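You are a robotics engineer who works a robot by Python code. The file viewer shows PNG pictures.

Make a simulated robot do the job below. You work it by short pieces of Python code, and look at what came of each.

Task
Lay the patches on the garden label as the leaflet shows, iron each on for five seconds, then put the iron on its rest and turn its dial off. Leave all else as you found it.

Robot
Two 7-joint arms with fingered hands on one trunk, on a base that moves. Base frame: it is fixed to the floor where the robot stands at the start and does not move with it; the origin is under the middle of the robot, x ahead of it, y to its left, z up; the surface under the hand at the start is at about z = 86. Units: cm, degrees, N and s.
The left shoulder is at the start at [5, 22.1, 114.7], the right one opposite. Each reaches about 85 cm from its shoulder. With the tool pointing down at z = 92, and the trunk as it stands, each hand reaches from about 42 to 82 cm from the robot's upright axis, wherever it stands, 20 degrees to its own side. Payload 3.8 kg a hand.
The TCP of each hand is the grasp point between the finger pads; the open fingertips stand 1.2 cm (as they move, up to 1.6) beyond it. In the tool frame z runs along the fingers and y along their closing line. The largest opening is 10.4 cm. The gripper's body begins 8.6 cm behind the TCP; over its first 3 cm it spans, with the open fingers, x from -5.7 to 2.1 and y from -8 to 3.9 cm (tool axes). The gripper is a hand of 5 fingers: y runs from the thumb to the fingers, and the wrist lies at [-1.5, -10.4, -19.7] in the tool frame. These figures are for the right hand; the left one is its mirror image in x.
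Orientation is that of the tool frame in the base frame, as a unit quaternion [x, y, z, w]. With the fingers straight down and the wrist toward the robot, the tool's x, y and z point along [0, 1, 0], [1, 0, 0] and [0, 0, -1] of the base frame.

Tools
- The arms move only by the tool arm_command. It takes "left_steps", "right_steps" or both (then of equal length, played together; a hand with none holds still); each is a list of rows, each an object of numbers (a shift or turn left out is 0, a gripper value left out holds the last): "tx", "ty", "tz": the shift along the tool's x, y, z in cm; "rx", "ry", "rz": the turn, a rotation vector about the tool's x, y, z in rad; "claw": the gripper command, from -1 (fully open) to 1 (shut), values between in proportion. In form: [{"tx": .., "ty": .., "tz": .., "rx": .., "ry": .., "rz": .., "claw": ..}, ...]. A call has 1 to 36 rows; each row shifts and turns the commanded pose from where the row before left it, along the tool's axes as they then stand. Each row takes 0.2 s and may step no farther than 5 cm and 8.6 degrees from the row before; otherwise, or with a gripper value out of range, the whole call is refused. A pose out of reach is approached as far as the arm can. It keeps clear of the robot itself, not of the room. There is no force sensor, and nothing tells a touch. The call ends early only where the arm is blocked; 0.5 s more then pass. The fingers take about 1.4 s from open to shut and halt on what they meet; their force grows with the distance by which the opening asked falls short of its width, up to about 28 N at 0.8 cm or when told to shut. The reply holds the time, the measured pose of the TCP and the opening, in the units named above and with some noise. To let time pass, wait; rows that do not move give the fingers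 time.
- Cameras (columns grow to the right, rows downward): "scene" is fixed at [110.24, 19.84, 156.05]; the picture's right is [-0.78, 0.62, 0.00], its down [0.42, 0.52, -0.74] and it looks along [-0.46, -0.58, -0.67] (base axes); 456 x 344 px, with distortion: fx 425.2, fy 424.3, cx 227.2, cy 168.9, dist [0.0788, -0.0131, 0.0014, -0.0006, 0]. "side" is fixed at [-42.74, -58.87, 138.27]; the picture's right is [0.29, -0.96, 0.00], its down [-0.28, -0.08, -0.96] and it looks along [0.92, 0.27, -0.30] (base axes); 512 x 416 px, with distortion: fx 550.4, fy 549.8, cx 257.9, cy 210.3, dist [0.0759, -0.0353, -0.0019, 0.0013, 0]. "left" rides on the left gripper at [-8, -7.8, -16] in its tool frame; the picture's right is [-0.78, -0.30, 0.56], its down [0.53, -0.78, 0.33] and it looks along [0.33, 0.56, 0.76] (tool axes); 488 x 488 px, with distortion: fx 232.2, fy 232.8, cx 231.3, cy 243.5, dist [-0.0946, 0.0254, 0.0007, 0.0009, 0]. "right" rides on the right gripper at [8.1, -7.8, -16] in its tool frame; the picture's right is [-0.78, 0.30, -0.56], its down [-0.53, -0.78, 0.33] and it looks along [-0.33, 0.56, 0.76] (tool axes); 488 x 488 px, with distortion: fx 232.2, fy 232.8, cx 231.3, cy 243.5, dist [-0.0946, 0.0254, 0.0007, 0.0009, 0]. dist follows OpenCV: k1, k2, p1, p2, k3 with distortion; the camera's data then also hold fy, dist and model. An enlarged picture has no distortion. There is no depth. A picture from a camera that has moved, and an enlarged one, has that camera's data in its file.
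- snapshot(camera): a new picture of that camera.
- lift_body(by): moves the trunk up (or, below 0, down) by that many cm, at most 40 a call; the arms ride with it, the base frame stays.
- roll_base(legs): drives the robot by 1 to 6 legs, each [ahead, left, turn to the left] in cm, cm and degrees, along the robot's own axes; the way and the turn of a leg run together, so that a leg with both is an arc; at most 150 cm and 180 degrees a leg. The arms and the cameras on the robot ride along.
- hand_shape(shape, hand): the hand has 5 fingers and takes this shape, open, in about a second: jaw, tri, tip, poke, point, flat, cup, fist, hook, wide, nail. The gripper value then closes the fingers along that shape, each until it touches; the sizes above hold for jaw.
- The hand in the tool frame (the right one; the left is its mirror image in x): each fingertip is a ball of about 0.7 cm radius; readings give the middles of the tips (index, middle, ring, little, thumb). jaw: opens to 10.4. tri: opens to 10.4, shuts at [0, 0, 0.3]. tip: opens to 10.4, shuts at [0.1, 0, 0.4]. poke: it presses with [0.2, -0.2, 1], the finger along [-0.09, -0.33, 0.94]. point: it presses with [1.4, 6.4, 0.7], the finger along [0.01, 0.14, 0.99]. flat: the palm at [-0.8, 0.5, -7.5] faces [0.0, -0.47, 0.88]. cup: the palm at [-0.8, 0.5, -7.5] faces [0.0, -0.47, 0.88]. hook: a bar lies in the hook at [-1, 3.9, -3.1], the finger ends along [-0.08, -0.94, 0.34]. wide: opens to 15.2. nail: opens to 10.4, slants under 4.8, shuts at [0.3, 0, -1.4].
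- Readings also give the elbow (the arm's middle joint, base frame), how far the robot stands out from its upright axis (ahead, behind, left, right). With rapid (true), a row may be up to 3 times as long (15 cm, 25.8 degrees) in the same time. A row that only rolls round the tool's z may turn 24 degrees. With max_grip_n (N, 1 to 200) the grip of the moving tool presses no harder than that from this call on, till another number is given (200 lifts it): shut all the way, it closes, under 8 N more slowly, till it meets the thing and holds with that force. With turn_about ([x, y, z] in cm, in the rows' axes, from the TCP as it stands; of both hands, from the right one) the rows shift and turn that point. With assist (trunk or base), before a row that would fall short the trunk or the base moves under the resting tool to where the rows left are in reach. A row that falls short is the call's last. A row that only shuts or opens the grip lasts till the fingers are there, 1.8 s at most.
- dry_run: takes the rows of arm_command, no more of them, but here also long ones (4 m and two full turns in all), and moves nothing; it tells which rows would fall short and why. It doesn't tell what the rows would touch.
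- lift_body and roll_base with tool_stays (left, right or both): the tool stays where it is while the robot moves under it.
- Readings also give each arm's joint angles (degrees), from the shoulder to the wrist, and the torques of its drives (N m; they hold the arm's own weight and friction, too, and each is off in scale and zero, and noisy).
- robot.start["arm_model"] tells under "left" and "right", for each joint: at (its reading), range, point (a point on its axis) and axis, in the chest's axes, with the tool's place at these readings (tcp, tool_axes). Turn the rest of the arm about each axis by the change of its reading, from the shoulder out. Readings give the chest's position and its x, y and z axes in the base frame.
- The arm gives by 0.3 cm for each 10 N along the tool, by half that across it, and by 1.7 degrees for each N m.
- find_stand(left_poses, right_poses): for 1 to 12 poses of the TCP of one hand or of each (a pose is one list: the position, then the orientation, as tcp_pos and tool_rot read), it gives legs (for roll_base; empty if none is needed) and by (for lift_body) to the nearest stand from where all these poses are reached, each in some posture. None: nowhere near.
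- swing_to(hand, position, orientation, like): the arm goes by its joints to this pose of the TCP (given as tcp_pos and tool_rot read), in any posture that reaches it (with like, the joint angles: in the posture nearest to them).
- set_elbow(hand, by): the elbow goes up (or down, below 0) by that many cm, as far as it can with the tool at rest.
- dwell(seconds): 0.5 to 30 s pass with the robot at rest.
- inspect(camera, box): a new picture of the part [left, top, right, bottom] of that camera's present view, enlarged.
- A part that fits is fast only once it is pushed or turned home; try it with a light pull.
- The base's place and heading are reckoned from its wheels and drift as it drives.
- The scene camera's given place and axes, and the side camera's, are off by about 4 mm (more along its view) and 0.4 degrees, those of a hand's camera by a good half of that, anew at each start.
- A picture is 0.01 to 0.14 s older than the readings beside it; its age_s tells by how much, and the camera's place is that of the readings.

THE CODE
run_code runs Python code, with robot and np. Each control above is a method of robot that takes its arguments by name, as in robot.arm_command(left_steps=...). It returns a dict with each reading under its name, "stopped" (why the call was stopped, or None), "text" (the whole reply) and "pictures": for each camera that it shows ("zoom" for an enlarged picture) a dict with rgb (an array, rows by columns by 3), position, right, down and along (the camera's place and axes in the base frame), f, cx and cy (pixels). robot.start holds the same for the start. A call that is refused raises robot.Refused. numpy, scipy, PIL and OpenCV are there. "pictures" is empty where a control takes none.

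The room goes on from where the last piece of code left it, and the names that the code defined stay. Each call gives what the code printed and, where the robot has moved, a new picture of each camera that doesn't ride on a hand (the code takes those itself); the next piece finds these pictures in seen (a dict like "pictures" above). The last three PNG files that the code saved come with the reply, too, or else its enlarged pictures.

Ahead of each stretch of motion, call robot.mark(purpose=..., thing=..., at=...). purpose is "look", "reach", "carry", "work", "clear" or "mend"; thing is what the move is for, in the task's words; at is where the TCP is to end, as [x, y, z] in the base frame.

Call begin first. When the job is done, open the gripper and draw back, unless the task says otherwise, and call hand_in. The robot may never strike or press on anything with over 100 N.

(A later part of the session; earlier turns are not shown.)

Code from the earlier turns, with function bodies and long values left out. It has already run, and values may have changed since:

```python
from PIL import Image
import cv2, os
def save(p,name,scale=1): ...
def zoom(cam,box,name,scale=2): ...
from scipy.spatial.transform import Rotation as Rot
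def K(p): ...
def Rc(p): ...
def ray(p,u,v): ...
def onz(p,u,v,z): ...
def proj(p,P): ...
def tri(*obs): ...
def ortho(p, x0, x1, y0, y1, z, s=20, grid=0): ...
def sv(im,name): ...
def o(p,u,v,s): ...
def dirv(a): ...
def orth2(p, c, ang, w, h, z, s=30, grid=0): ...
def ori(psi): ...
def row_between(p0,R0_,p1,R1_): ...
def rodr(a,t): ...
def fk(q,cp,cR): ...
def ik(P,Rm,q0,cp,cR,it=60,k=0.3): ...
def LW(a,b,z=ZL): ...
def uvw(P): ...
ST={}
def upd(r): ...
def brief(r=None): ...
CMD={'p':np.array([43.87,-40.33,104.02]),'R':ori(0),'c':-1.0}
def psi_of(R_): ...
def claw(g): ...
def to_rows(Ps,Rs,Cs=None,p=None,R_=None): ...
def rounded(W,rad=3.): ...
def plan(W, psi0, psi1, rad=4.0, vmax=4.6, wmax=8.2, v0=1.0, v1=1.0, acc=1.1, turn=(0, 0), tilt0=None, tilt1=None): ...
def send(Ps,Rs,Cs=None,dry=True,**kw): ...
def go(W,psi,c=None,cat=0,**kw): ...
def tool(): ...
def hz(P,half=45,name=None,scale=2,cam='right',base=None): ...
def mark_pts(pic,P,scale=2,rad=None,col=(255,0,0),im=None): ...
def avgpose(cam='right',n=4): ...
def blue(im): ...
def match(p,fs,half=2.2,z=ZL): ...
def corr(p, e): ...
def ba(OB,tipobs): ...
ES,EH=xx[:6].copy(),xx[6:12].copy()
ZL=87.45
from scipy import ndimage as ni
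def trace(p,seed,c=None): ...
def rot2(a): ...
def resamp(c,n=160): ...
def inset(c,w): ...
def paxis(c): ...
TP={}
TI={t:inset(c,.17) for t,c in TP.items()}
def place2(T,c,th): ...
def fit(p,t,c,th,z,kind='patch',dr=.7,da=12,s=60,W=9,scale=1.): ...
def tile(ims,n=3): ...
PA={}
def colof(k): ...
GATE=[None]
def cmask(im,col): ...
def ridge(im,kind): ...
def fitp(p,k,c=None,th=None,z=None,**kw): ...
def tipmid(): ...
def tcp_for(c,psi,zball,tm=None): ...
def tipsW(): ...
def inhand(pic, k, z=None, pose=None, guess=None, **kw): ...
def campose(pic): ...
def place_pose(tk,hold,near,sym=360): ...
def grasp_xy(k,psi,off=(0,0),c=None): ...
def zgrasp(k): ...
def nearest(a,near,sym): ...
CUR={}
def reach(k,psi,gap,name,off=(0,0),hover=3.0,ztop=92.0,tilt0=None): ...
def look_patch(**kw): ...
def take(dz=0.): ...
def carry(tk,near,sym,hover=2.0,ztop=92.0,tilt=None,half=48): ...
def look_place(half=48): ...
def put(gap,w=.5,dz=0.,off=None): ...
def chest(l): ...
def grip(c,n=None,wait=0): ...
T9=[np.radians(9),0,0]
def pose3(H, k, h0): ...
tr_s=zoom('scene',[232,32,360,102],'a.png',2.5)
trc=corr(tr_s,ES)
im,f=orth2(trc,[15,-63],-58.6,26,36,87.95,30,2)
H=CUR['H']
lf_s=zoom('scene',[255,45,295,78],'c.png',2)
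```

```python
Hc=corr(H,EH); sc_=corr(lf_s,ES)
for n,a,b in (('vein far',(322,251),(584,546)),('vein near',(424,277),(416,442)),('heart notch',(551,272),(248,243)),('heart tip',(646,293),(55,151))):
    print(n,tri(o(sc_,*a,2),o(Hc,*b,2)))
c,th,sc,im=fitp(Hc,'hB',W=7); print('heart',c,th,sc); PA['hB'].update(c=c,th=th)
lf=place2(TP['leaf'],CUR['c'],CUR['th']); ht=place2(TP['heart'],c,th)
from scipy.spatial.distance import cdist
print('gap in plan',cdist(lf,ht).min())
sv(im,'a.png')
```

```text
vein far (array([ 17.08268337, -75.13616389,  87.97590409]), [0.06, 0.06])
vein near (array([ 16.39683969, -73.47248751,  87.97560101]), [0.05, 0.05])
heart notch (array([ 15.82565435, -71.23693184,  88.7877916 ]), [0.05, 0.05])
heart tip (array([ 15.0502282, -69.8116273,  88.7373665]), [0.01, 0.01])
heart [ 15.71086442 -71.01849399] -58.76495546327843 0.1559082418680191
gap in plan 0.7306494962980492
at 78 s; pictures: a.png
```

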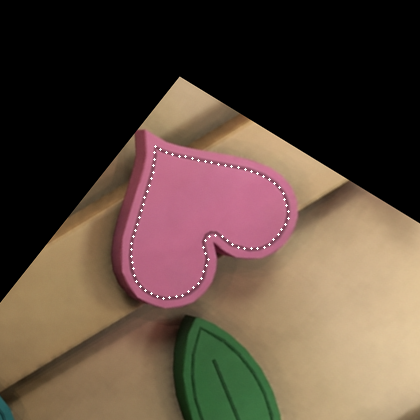

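```python
PA['fE']['z']=88.06; PA['fD']['z']=88.06
look_patch()
h=take(dz=-.05)
assert .8<ST['right_finger_gap']<1.45 and abs(h['a']+90)<12
carry('f2',-12,180,tilt=[np.radians(11),0,0])
sd=hz(tipsW().mean(0),28,'c.png',cam='side')
```

```text
fE seen [ 16.73 -74.31] cmd frame [ 16.81 -74.33  88.09] was [ 16.82 -74.21] th -67.0 score 0.123 cam-cmd [-0.09  0.03 -0.03]
down [16.97, -74.54, 87.24] [[0.19, 1.95, -1.4], [0.16, -2.0, -1.59]]
gap 1.12 [[0.42, 1.07, -1.4], [0.26, -1.45, -1.6]]
in hand [ 0.36  0.01 -0.95] a -90.2 score 0.101 expected [ 0.28 -0.1  -0.95] -92
t 83.9 stop None pos [30.16, -48.99, 88.94] psi -11.9 z [-0.189  0.037 -0.981] gap 0.74 q [-22.6, 27.9, 39.2, 116.1, 41.1, -81.7, -5.9] elb [-6.34, -37.73, 102.77]
[[0.32, 0.93, -1.3], [0.19, -1.46, -1.39]]
in hand [ 0.41 -0.26 -0.9 ] a -97.7 score 0.078 | at grasp [ 0.36  0.01 -0.95] -90.2
outline [-0.15 -0.11] dth -0.8 score 0.078 cam-cmd [-0.13 -0.01 -0.02] -> off [-0.02 -0.1 ]
at 84 s; pictures: scene, side, a.png, b.png, c.png
```

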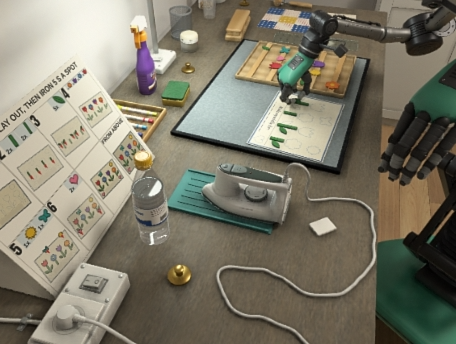

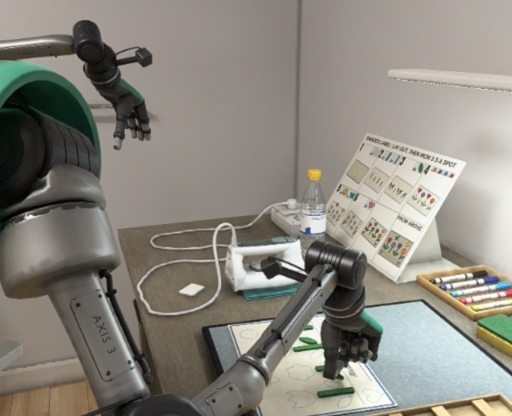

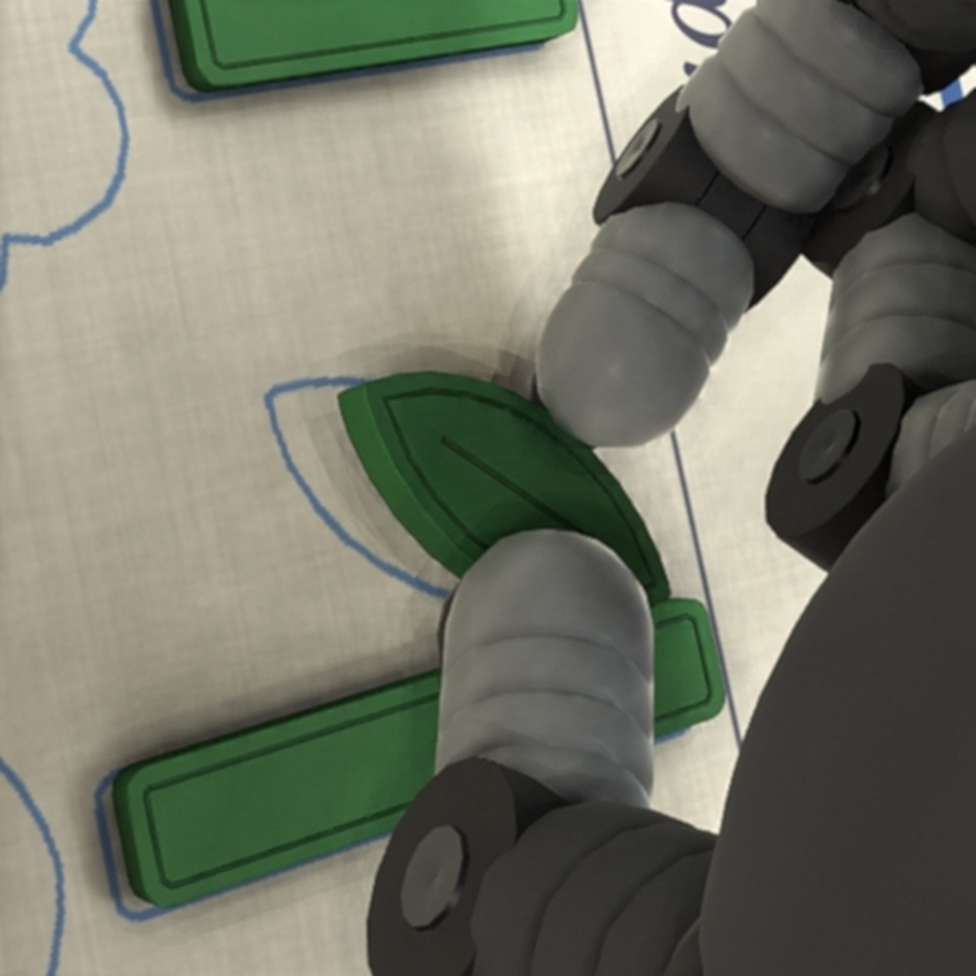

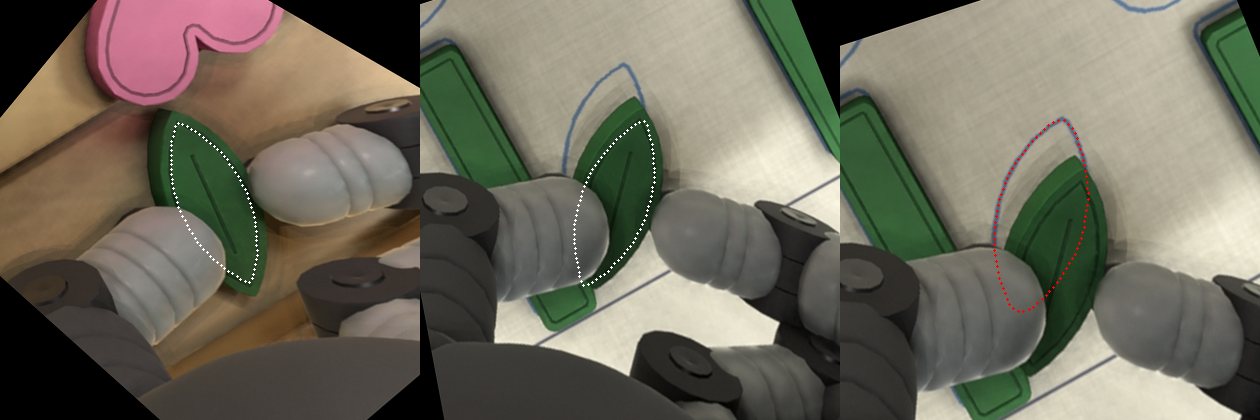

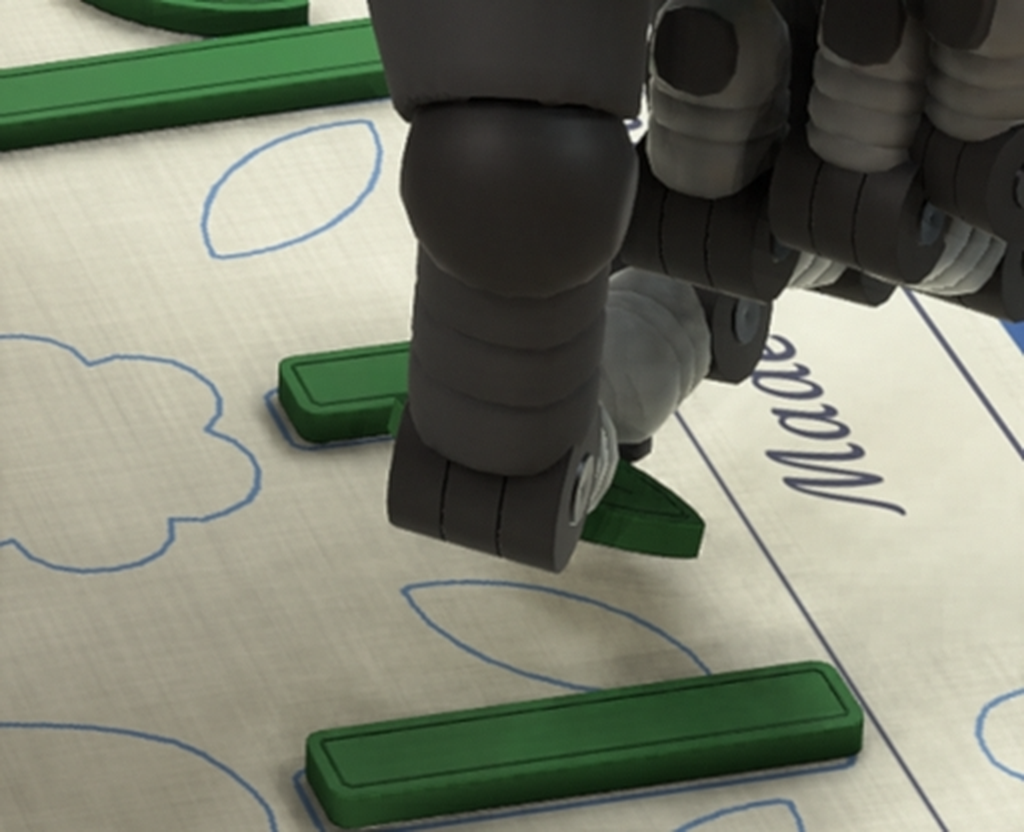

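```python
T11=[np.radians(11),0,0]
CUR['hold']=CUR['hold2']=dict(c=np.array([.44,-.2,-.88]),a=-88.)
put(2.0,w=0,dz=.32,off=[-.03,-.09])
print(PA['fD'])
```

```text
down [ 30.47 -49.22  87.3 ] [30.34, -49.23, 87.34] [[0.34, 0.98, -1.38], [0.19, -1.46, -1.39]]
gap 2.33 [[0.24, 1.9, -1.38], [0.24, -1.76, -1.56]]
LAID fE f2 [-0.04 -0.11] dth -1.4 score 0.124 cam-cmd [-0.03  0.    0.04]
{'t': 'leaf', 'c': array([ 19.90847816, -56.65055397]), 'th': -135, 'z': 88.06}
at 86 s; pictures: scene, side, c.png
```

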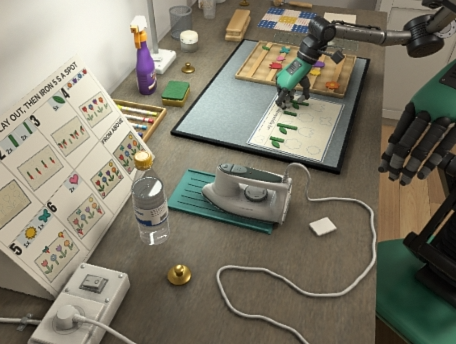

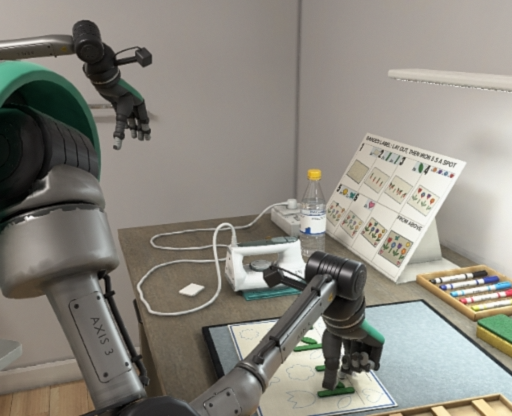

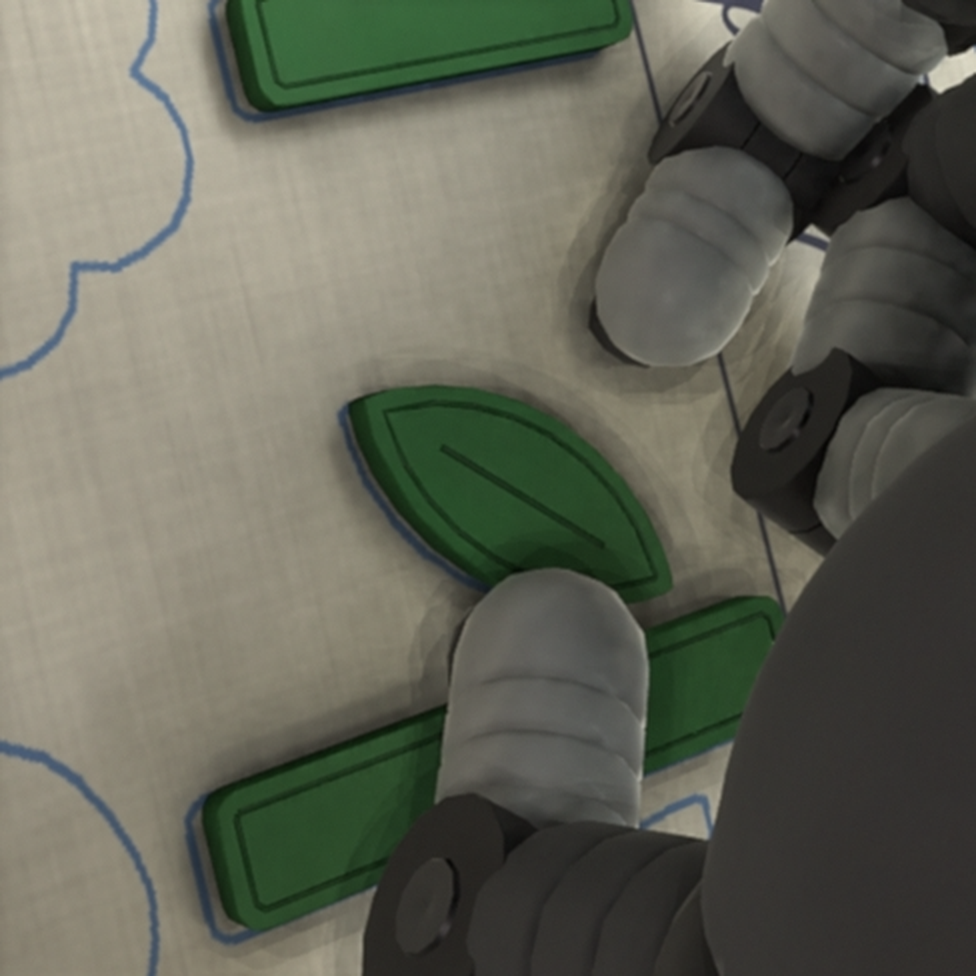

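```python
sd_prev,Hp_prev=sd,CUR['Hp']
PA['fD']['c']=PA['fD']['c']+[.1,.07]
reach('fD',43,3.9,'leaf patch',tilt0=T11,hover=3.2); print(ST['right_fingertips'])
H=CUR['H']; Hw=hz(np.r_[PA['fD']['c'],88.06],85); 
im,f=orth2(corr(Hw,EH),CUR['c'],31.4,12,16,88.47,60,1); sv(im,'b.png')
fs=hz(tipsW().mean(0),22,'c.png',cam='scene')
```

```text
t 88.5 stop None pos [20.24, -56.69, 90.34] psi 42.7 z [ 0.008 -0.001 -1.   ] gap 4.0 q [-31.4, 35.2, 59.2, 92.7, 84.3, -94.5, -81.2] elb [-9.22, -41.08, 106.73]
fD seen [ 19.99 -56.5 ] cmd frame [ 20.08 -56.53  88.  ] was [ 20.01 -56.58] th -135.8 score 0.144 cam-cmd [-0.1   0.02  0.06]
[[0.21, 2.73, -1.42], [-0.83, -0.28, -4.63], [-2.52, -0.74, -5.57], [-3.65, -0.76, -6.13], [0.09, -2.83, -1.47]]
at 88 s; pictures: scene, side, a.png, b.png, c.png
```

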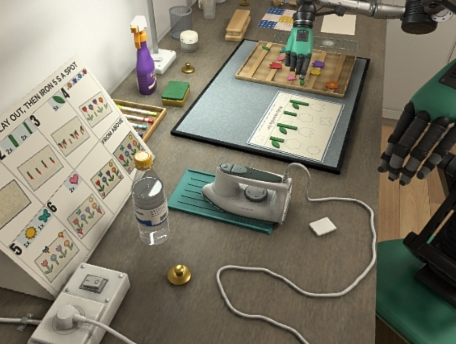

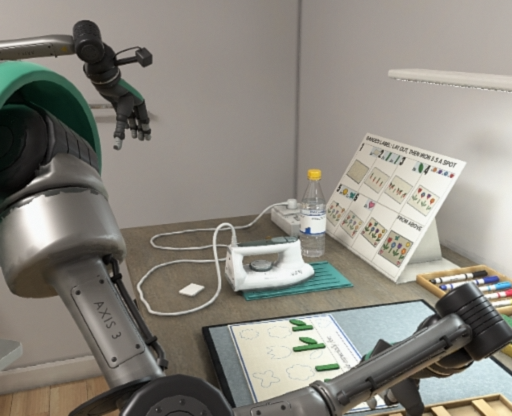

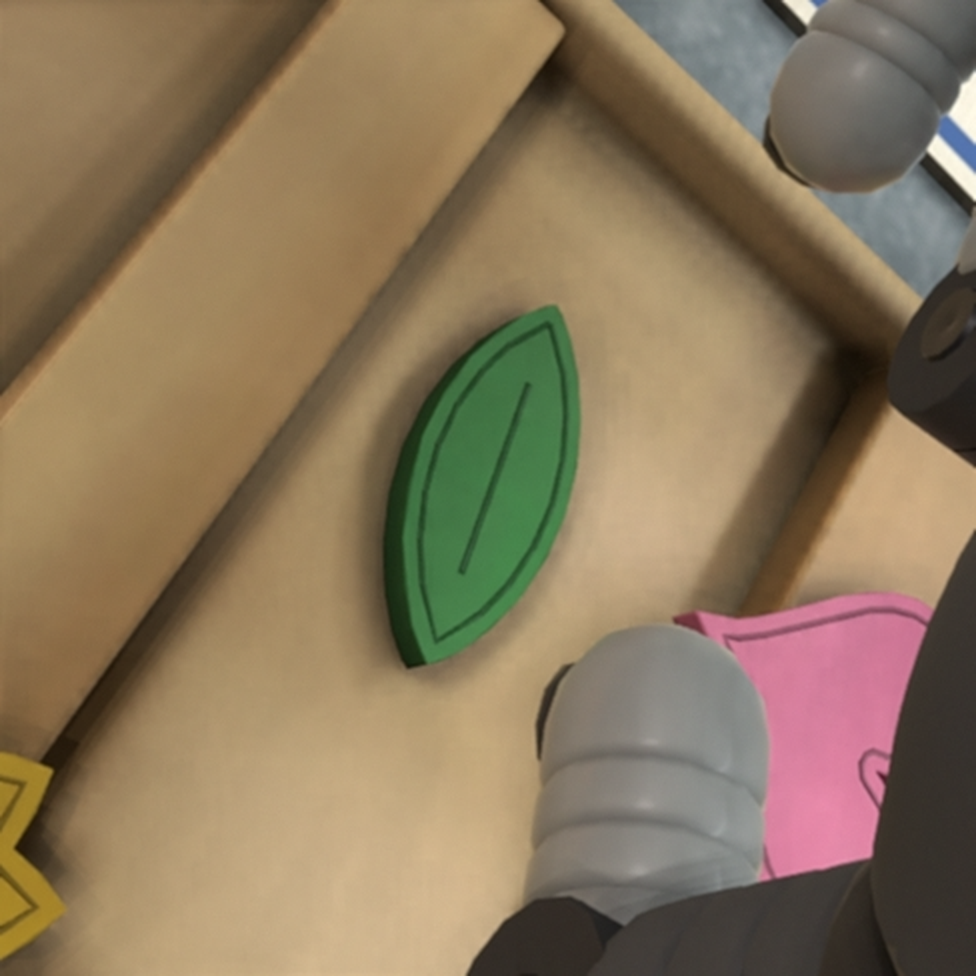

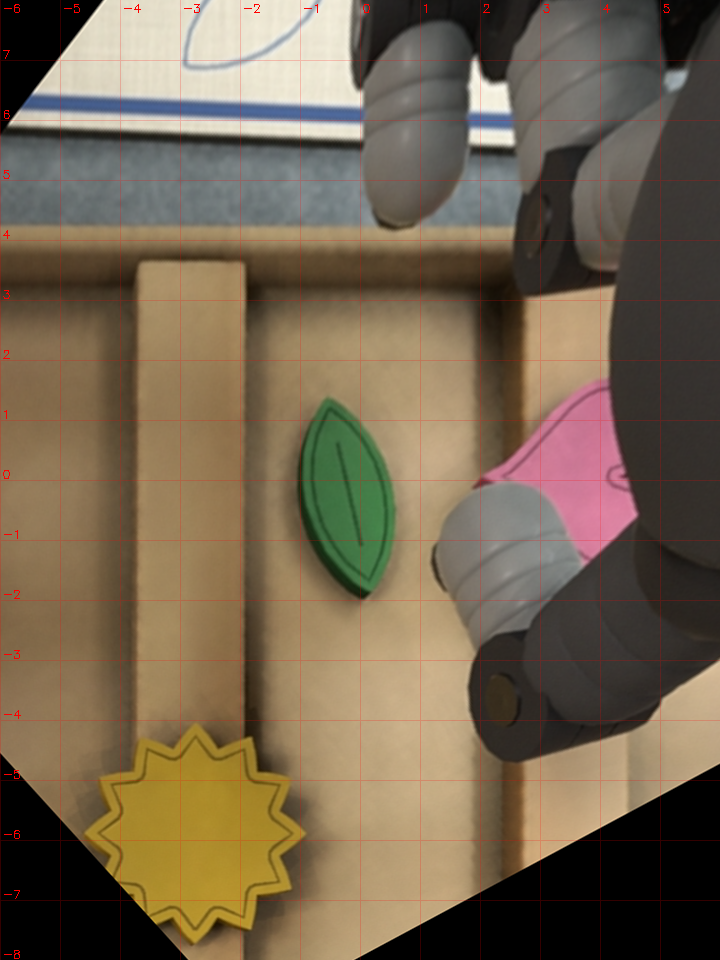

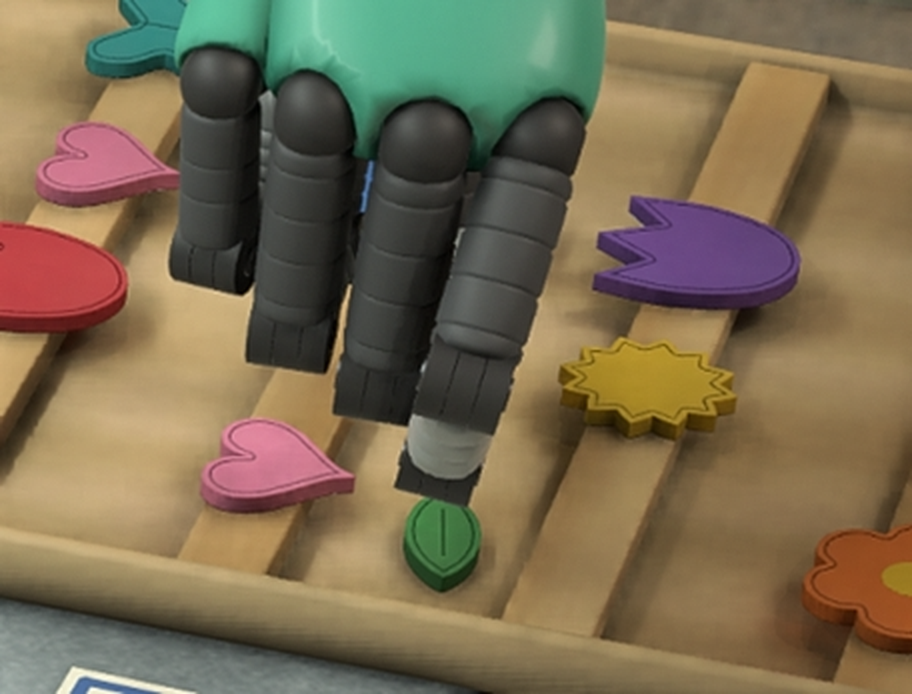

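```python
p,R_=campose(Hp_prev); Hq=corr(Hp_prev,EH)
Xt=onz(*o(Hq,268,396,2),ZL); dpx=proj(sd_prev,Xt)[0]-np.array(o(sd_prev,403,591,2)[1:]); print(dpx)
def at_x(pic,uv,x,p,R_):
    r=R_.inv().apply(ray(pic,*uv)); o_=R_.inv().apply(pic['position']-p); return (o_+r*(x-o_[0])/r[0]).round(2)
for x in (.6,.8,1.0,1.2):
    print(x,'hand',at_x(Hq,o(Hq,638,150,2)[1:],x,p,R_),'side',at_x(sd_prev,np.array(o(sd_prev,747,320,2)[1:])+dpx,x-1.5,p,R_),
      '| thumb hand',at_x(Hq,o(Hq,433,876,2)[1:],x,p,R_),'side',at_x(sd_prev,np.array(o(sd_prev,583,488,2)[1:])+dpx,x-1.6,p,R_))
H0=hz(tipsW().mean(0),70,'a.png'); p,R_=campose(H0)
print(tri(o(corr(fs,ES),456,505,2),o(corr(H0,EH),0,0,2)) if 0 else '')
```

```text
[-16.98227955   7.567619  ]
0.6 hand [ 0.6   3.05 -1.03] side [-0.9   2.06 -1.84] | thumb hand [ 0.6  -3.4  -1.75] side [-1.   -3.01 -1.83]
0.8 hand [ 0.8   2.76 -1.43] side [-0.7   2.72 -1.57] | thumb hand [ 0.8  -3.52 -2.13] side [-0.8  -2.39 -1.55]
1.0 hand [ 1.    2.47 -1.83] side [-0.5   3.38 -1.29] | thumb hand [ 1.   -3.64 -2.51] side [-0.6  -1.78 -1.28]
1.2 hand [ 1.2   2.17 -2.23] side [-0.3   4.03 -1.01] | thumb hand [ 1.2  -3.76 -2.89] side [-0.4  -1.16 -1.  ]
at 88 s; pictures: a.png
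```

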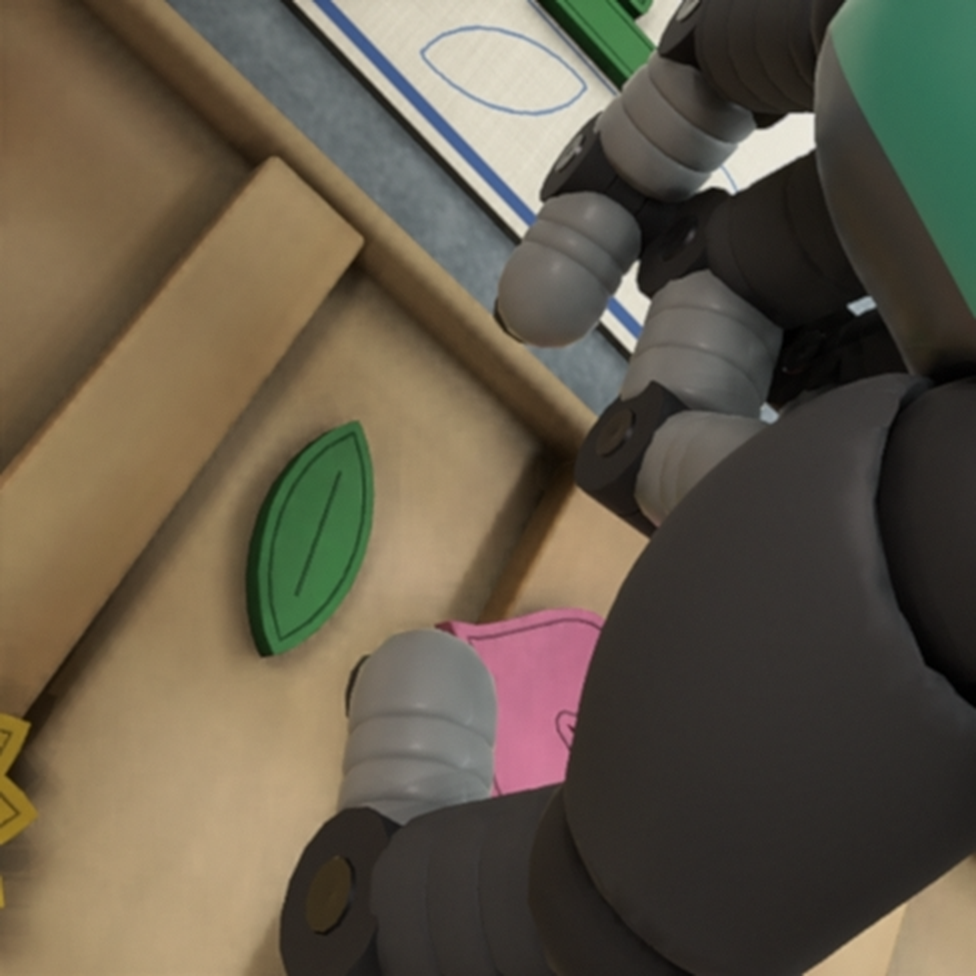

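```python
Lf=resamp(TP['leaf']@rot2(-90).T,240)   # long axis along x
def simpush(path,mu,c,th0=12.8,r=.64,d0=(0,0)):
    x=np.array(d0,float); th=th0; P,s=rounded([np.r_[q,0] for q in path],1.0); ymax=-9
    for i in range(1,len(P)):
        b=P[i,:2]; Q=Lf@rot2(th).T+x; d=np.linalg.norm(Q-b,axis=1); j=d.argmin()
        if d[j]>r: continue
        n=(Q[j]-b)/d[j]; t=np.array([-n[1],n[0]]); rr=Q[j]-x; v=b-P[i-1,:2]
        v=v+n*((r-d[j])-v@n)
        k=np.array([-rr[1],rr[0]]); A=np.eye(2)+np.outer(k,k)/c**2
        f=np.linalg.solve(A,v)
        if abs(f@t)>mu*(f@n):
            f=n+np.sign(f@t)*mu*t; f*= (v@n)/((A@f)@n)
        x=x+f; th+=np.degrees(k@f/c**2); ymax=max(ymax,Q[:,1].max())
    return x,th,ymax
rng=np.random.default_rng(0)
def evalpath(path,show=False):
    out=[]
    for mu,c,d0 in ((.5,.85,(0,0)),(1.2,.85,(0,.1)),(.5,1.3,(0,-.1)),(1.2,1.3,(0,0)),(.9,1.05,(.1,.1))):
        out.append(simpush(path,mu,c,d0=d0))
    if show: print(path,[(x.round(1).tolist(),round(t),round(y,1)) for x,t,y in out])
    return out
for path in ([(2.3,-1.1),(1.7,.1),(.6,.6),(-.3,.5)],[(2.3,-1.1),(1.9,0),(.9,.5),(-.4,.3)],[(2.4,-1.),(1.6,-.1),(.6,.3),(-.5,.2)],[(2.4,-1.),(1.7,0.),(.8,.4),(.2,.2),(-.5,-.1)],[(2.4,-1.),(1.8,.2),(.8,.7),(-.5,0)],[(2.4,-1.),(1.8,.2),(.9,.6),(-.5,-.3)]):
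    evalpath(path,True)
```

```text
[(2.3, -1.1), (1.7, 0.1), (0.6, 0.6), (-0.3, 0.5)] [([-1.8, -0.2], 69, np.float64(1.4)), ([-1.9, -0.1], 63, np.float64(1.4)), ([-2.0, 0.0], 50, np.float64(1.4)), ([-2.0, 0.1], 47, np.float64(1.4)), ([-1.9, 0.1], 53, np.float64(1.5))]
[(2.3, -1.1), (1.9, 0), (0.9, 0.5), (-0.4, 0.3)] [([-1.9, -0.3], 65, np.float64(1.3)), ([-2.0, -0.3], 57, np.float64(1.3)), ([-2.1, -0.1], 48, np.float64(1.2)), ([-2.2, -0.1], 43, np.float64(1.2)), ([-2.1, -0.0], 48, np.float64(1.3))]
[(2.4, -1.0), (1.6, -0.1), (0.6, 0.3), (-0.5, 0.2)] [([-2.1, -0.1], 57, np.float64(1.3)), ([-2.2, -0.1], 47, np.float64(1.3)), ([-2.2, 0.0], 44, np.float64(1.2)), ([-2.3, 0.1], 37, np.float64(1.2)), ([-2.2, 0.2], 39, np.float64(1.3))]
[(2.4, -1.0), (1.7, 0.0), (0.8, 0.4), (0.2, 0.2), (-0.5, -0.1)] [([-2.0, -0.2], 57, np.float64(1.3)), ([-2.3, -0.3], 41, np.float64(1.3)), ([-2.1, 0.0], 44, np.float64(1.2)), ([-2.4, -0.2], 32, np.float64(1.2)), ([-2.2, -0.1], 36, np.float64(1.3))]
[(2.4, -1.0), (1.8, 0.2), (0.8, 0.7), (-0.5, 0)] [([-2.0, -0.4], 66, np.float64(1.3)), ([-2.2, -0.6], 52, np.float64(1.3)), ([-2.1, -0.1], 49, np.float64(1.3)), ([-2.3, -0.4], 40, np.float64(1.3)), ([-2.3, -0.3], 43, np.float64(1.4))]
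[(2.4, -1.0), (1.8, 0.2), (0.9, 0.6), (-0.5, -0.3)] [([-2.0, -0.3], 59, np.float64(1.3)), ([-2.3, -0.6], 38, np.float64(1.3)), ([-2.0, 0.0], 45, np.float64(1.3)), ([-2.4, -0.4], 32, np.float64(1.2)), ([-2.2, -0.3], 36, np.float64(1.3))]
at 88 s; pictures: none, as the robot has not moved
```

```python
import time
def rounded_n(W,rad,n):
    P,s=rounded(W,rad); i=np.linspace(0,399,n).astype(int); return P[i]
def simpush(path,mu,c,th0=12.8,r=.64,d0=(0,0)):
    x=np.array(d0,float); th=th0; P=rounded_n([np.r_[q,0] for q in path],1.0,70); ymax=-9
    for i in range(1,len(P)):
        b=P[i,:2]; Q=Lf@rot2(th).T+x; d=np.linalg.norm(Q-b,axis=1); j=d.argmin()
        if d[j]>r: continue
        n=(Q[j]-b)/d[j]; t=np.array([-n[1],n[0]]); rr=Q[j]-x; v=b-P[i-1,:2]
        v=v+n*((r-d[j])-v@n)
        k=np.array([-rr[1],rr[0]]); A=np.eye(2)+np.outer(k,k)/c**2
        f=np.linalg.solve(A,v)
        if abs(f@t)>mu*(f@n):
            f=n+np.sign(f@t)*mu*t; f*= (v@n)/((A@f)@n)
        x=x+f; th+=np.degrees(k@f/c**2); ymax=max(ymax,Q[:,1].max())
    return x,th,ymax
def pcost(v):
    path=v.reshape(-1,2); J=0
    for x,t,y in evalpath(path): J+=((t-88)/15)**2+((x[0]+1.9)/.5)**2+((x[1]+.2)/.3)**2+(max(0,y-1.8)/.1)**2
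    J+=100*np.maximum(0,path[:,1]-1.02).sum()+100*np.maximum(0,path[:,0]-2.5).sum()
    Q=Lf@rot2(12.8).T; J+=100*max(0,.95-np.linalg.norm(Q-path[0],axis=1).min())+100*max(0,1.3-np.linalg.norm(path[0]-[0,-1.85]))+100*max(0,-1.6-path[0,1])
    return J
v=np.array([(2.0,-1.1),(1.6,.4),(.6,1.),(-.3,.9)],float).ravel(); J=pcost(v); t0=time.time()
while time.time()-t0<25:
    w=v+rng.normal(0,.12,8)*(rng.random(8)<.5); Jw=pcost(w)
    if Jw<J: v,J=w,Jw
PUSH=v.reshape(-1,2).round(2); print(J); evalpath(PUSH.tolist(),True)
```

```text
5.401551056898331
[[2.27, -0.95], [2.28, 0.03], [0.96, 1.0], [-0.73, 1.02]] [([-1.6, -0.4], 98, np.float64(1.4)), ([-1.7, -0.4], 94, np.float64(1.4)), ([-2.1, -0.2], 72, np.float64(1.4)), ([-2.2, -0.1], 69, np.float64(1.5)), ([-2.0, -0.1], 83, np.float64(1.6))]
at 88 s; pictures: none, as the robot has not moved
```

```python
C0=CUR['c'].copy(); TH_=31.4
def chan(X,Y,z): return np.r_[C0,0]+X*dirv(TH_)+Y*dirv(TH_+90)+[0,0,z]
T12=[np.radians(12),0,0]; Rp=ori(40)*Rot.from_rotvec(T12); IDX=np.array([.08,5.76,.2])
robot.mark(purpose='reach',thing='leaf patch in the channel',at=list(chan(2.3,-.95,88.41)-Rp.apply(IDX)))
P=chan(2.3,-.95,90.6)-Rp.apply(IDX); print(P,CMD['p'])
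Ps,Rs=plan([CMD['p'],(CMD['p']+P)/2+[0,0,.8],P],CMD['psi'],40,tilt1=T12,vmax=.9,v0=.9,v1=.6); print(len(Ps))
send(Ps,Rs,[-1.]*len(Ps)); CMD['psi']=40; brief(); print(ST['right_fingertips']); print(tipsW())
H=hz(np.vstack([tipsW()[0],np.r_[C0,88]]),55,'a.png'); fs=hz(tipsW()[0],22,'c.png',cam='scene')
p,R_=campose(H); c,th,sc,im=fitp(corr(H,EH),'fD',c=C0,th=-135.8,W=7); print(c-C0,th,sc,p-CMD['p'])
```

```text
[ 18.2576543  -59.78329344  91.99320086] [ 20.27257307 -56.71713317  90.31      ]
5
t 89.9 stop None pos [18.24, -59.79, 91.99] psi 40.3 z [-0.156 -0.134 -0.979] gap 9.11 q [-35.4, 39.6, 60.8, 95.1, 77.5, -95.6, -75.2] elb [-9.02, -42.89, 109.03]
[[0.04, 5.88, 0.19], [-0.83, -0.28, -4.63], [-2.52, -0.74, -5.57], [-3.65, -0.76, -6.13], [-0.02, -5.94, 0.08]]
[[ 22.57518395 -56.06569635  90.59434872]
 [ 13.80487868 -63.57311171  93.13375024]]
[-0.07488944 -0.20901795] -135.70964566779915 0.14924074709415436 [-0.04754412 -0.02239638  0.00560603]
at 92 s; pictures: scene, side, a.png, c.png
```

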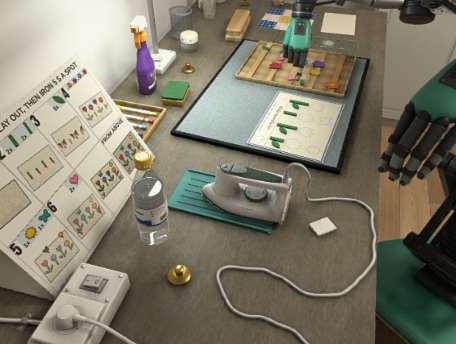

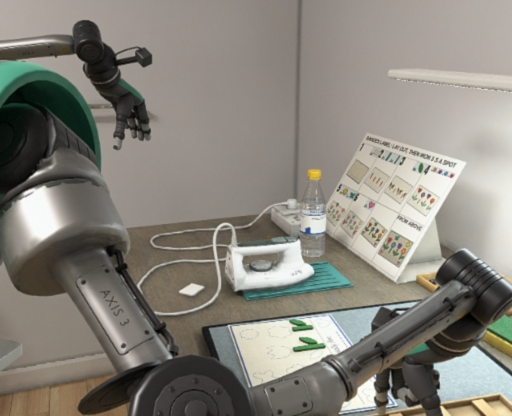

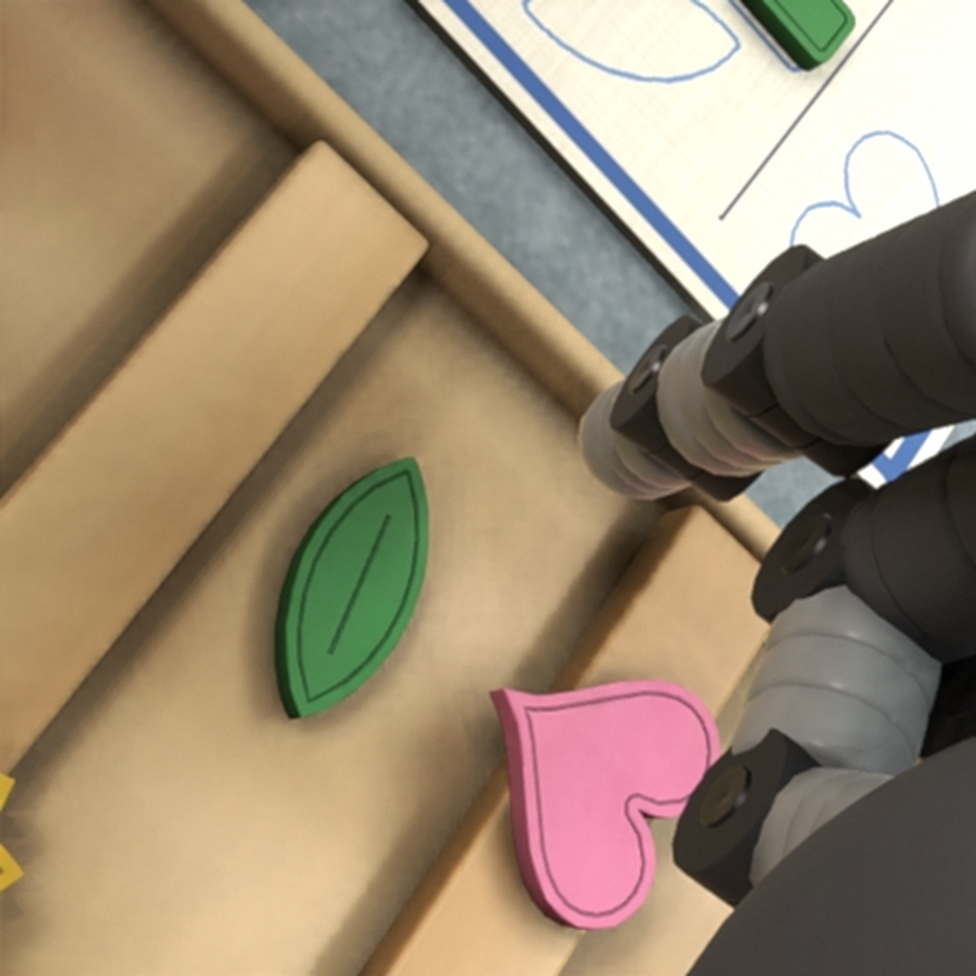

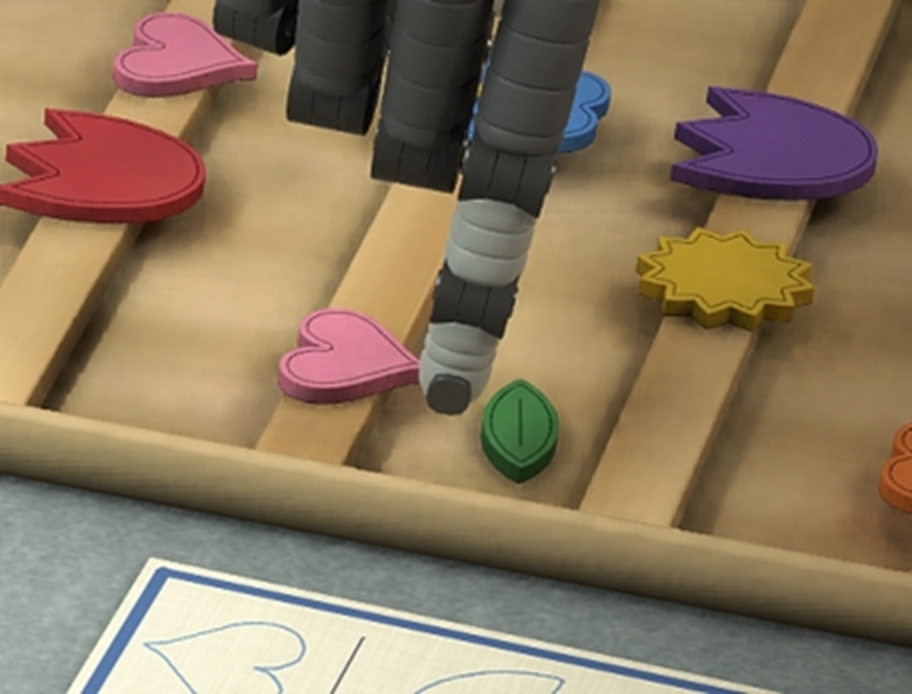

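```python
C0=C0+[-.02,-.1]; IDX=np.array([.04,5.88,.19]); ZB=88.42
path=[(2.3,-.95),(2.28,.03),(.96,.97),(-.73,.97)]
robot.mark(purpose='work',thing='leaf patch in the channel',at=list(chan(*path[-1],ZB)-Rp.apply(IDX)))
W=rounded_n([chan(x,y,ZB) for x,y in path],1.0,11)
Ps=[chan(*path[0],z)-Rp.apply(IDX) for z in (89.7,89.0,88.6,ZB)]+[w-Rp.apply(IDX) for w in W[1:]]
send(Ps,[Rp]*len(Ps)); brief(); print(ST['right_fingertips'][0],tipsW()[0])
H=hz(chan(-1.5,0,88),55,'a.png'); p,R_=campose(H)
c,th,sc,im=fitp(corr(H,EH),'fD',c=chan(-1.9,-.2,0)[:2],th=-65,W=7,dr=1.,da=36); print(rot2(-TH_)@(c-C0),th,sc,p-CMD['p']); sv(im,'b.png')
```

```text
t 95.4 stop None pos [14.58, -59.73, 89.95] psi 40.0 z [-0.154 -0.132 -0.979] gap 8.86 q [-38.5, 34.7, 63.1, 95.4, 77.1, -94.7, -80.4] elb [-11.18, -40.78, 108.5]
[0.09, 5.76, 0.15] [ 18.81642188 -56.05187586  88.633819  ]
[-2.42945374  0.03242882] -81.5905604024282 0.13462349772453308 [0.01115729 0.0244248  0.15458572]
at 96 s; pictures: scene, side, a.png, b.png
```

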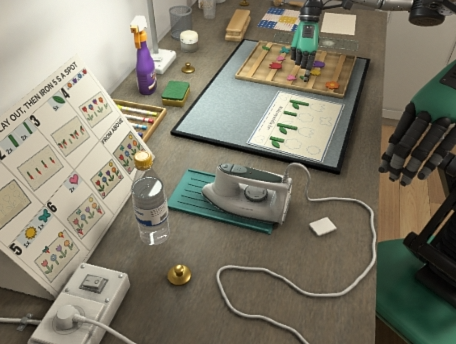

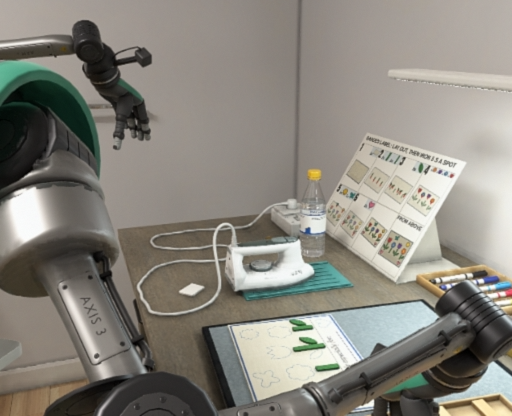

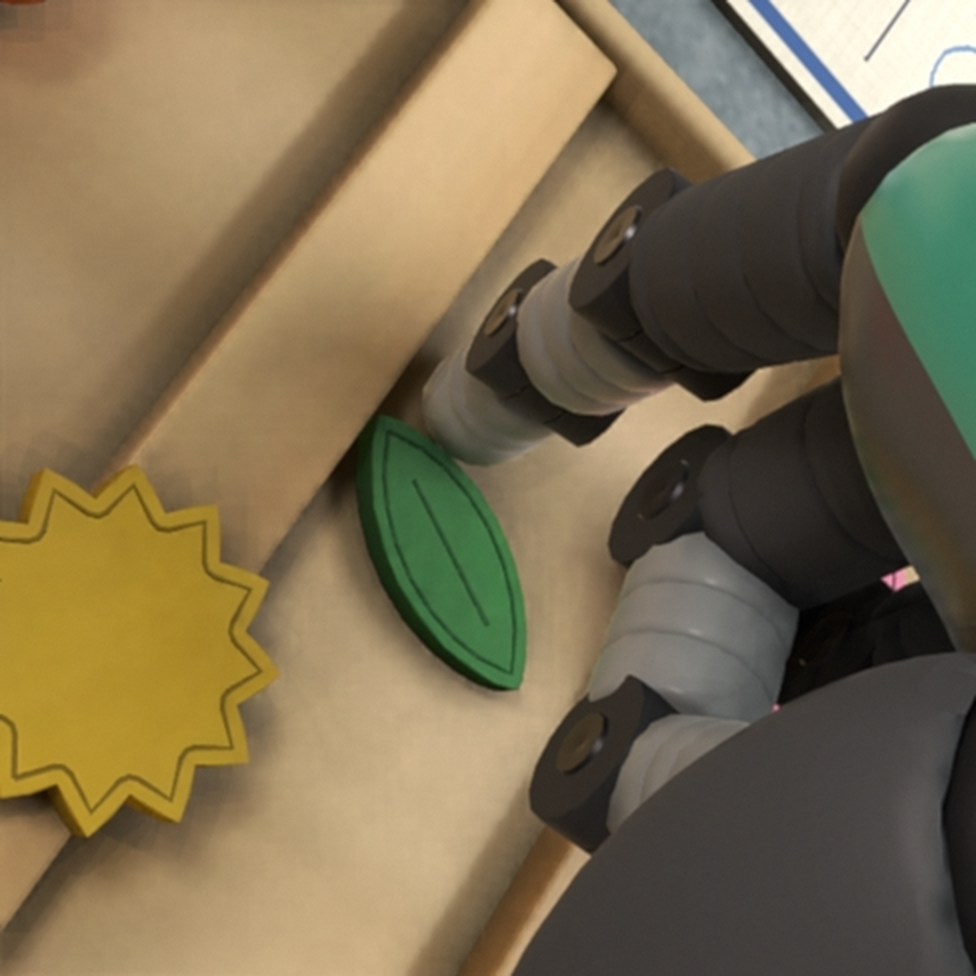

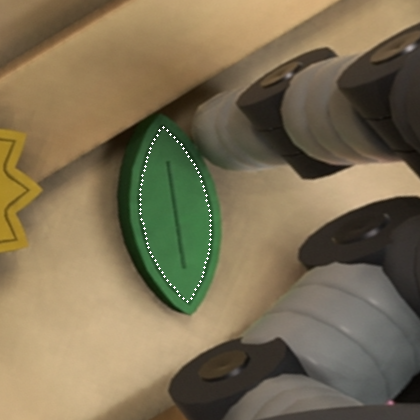

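```python
Ps=[chan(x,1.0,ZB+.08)-Rp.apply(IDX) for x in (-1.1,-1.45)]
send(Ps,[Rp]*2)
H=hz(chan(-2,0,88),55,'c.png'); p,R_=campose(H)
c,th,sc,im=fitp(corr(H,EH),'fD',c=chan(-2.8,0,0)[:2],th=-70,W=7,dr=.8,da=21); print(rot2(-TH_)@(c-C0),th,sc,p-CMD['p'])
PA['fD'].update(c=c,th=th)
k='fD'; psi=float(np.clip(th+90,29,36)); xy=grasp_xy(k,psi); zg=zgrasp(k)
CUR.clear(); CUR.update(k=k,rel=psi-th,off=(0,0),gap=2.6,name='leaf patch')
robot.mark(purpose='reach',thing='leaf patch',at=[float(xy[0]),float(xy[1]),float(zg)])
p=CMD['p']
Ps,Rs=plan([p,p+dirv(TH_)*.4+[0,0,1.2],p+dirv(TH_)*1.5+[0,0,2.6],np.r_[xy,zg+4.3],np.r_[xy,zg+3.2]],40,psi,tilt0=T12,vmax=.9,v0=.7,v1=.6,rad=1.5,turn=(1.5,0)); print(len(Ps))
send(Ps,Rs,[None,None]+[claw(2.6)]*(len(Ps)-2),max_grip_n=200); CMD['psi']=psi; brief(); print(ST['right_fingertips'])
look_patch()
```

```text
[-3.84396903 -0.0805772 ] -58.11841890471199 0.12942972779273987 [-0.04396725  0.0424583   0.17193693]
7
t 101.8 stop None pos [16.94, -58.77, 90.26] psi 32.1 z [ 0.003 -0.004 -1.   ] gap 2.84 q [-33.5, 30.8, 65.4, 93.5, 82.3, -92.9, -77.3] elb [-10.5, -39.37, 106.04]
[[0.27, 1.98, -1.31], [-0.83, -0.28, -4.63], [-2.52, -0.74, -5.57], [-3.65, -0.76, -6.13], [0.18, -2.34, -1.46]]
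fD seen [ 16.81 -58.65] cmd frame [ 16.77 -58.78  88.02] was [ 16.77 -58.69] th -56.1 score 0.142 cam-cmd [0.04 0.14 0.05]
at 102 s; pictures: scene, side, c.png, a.png, b.png
```

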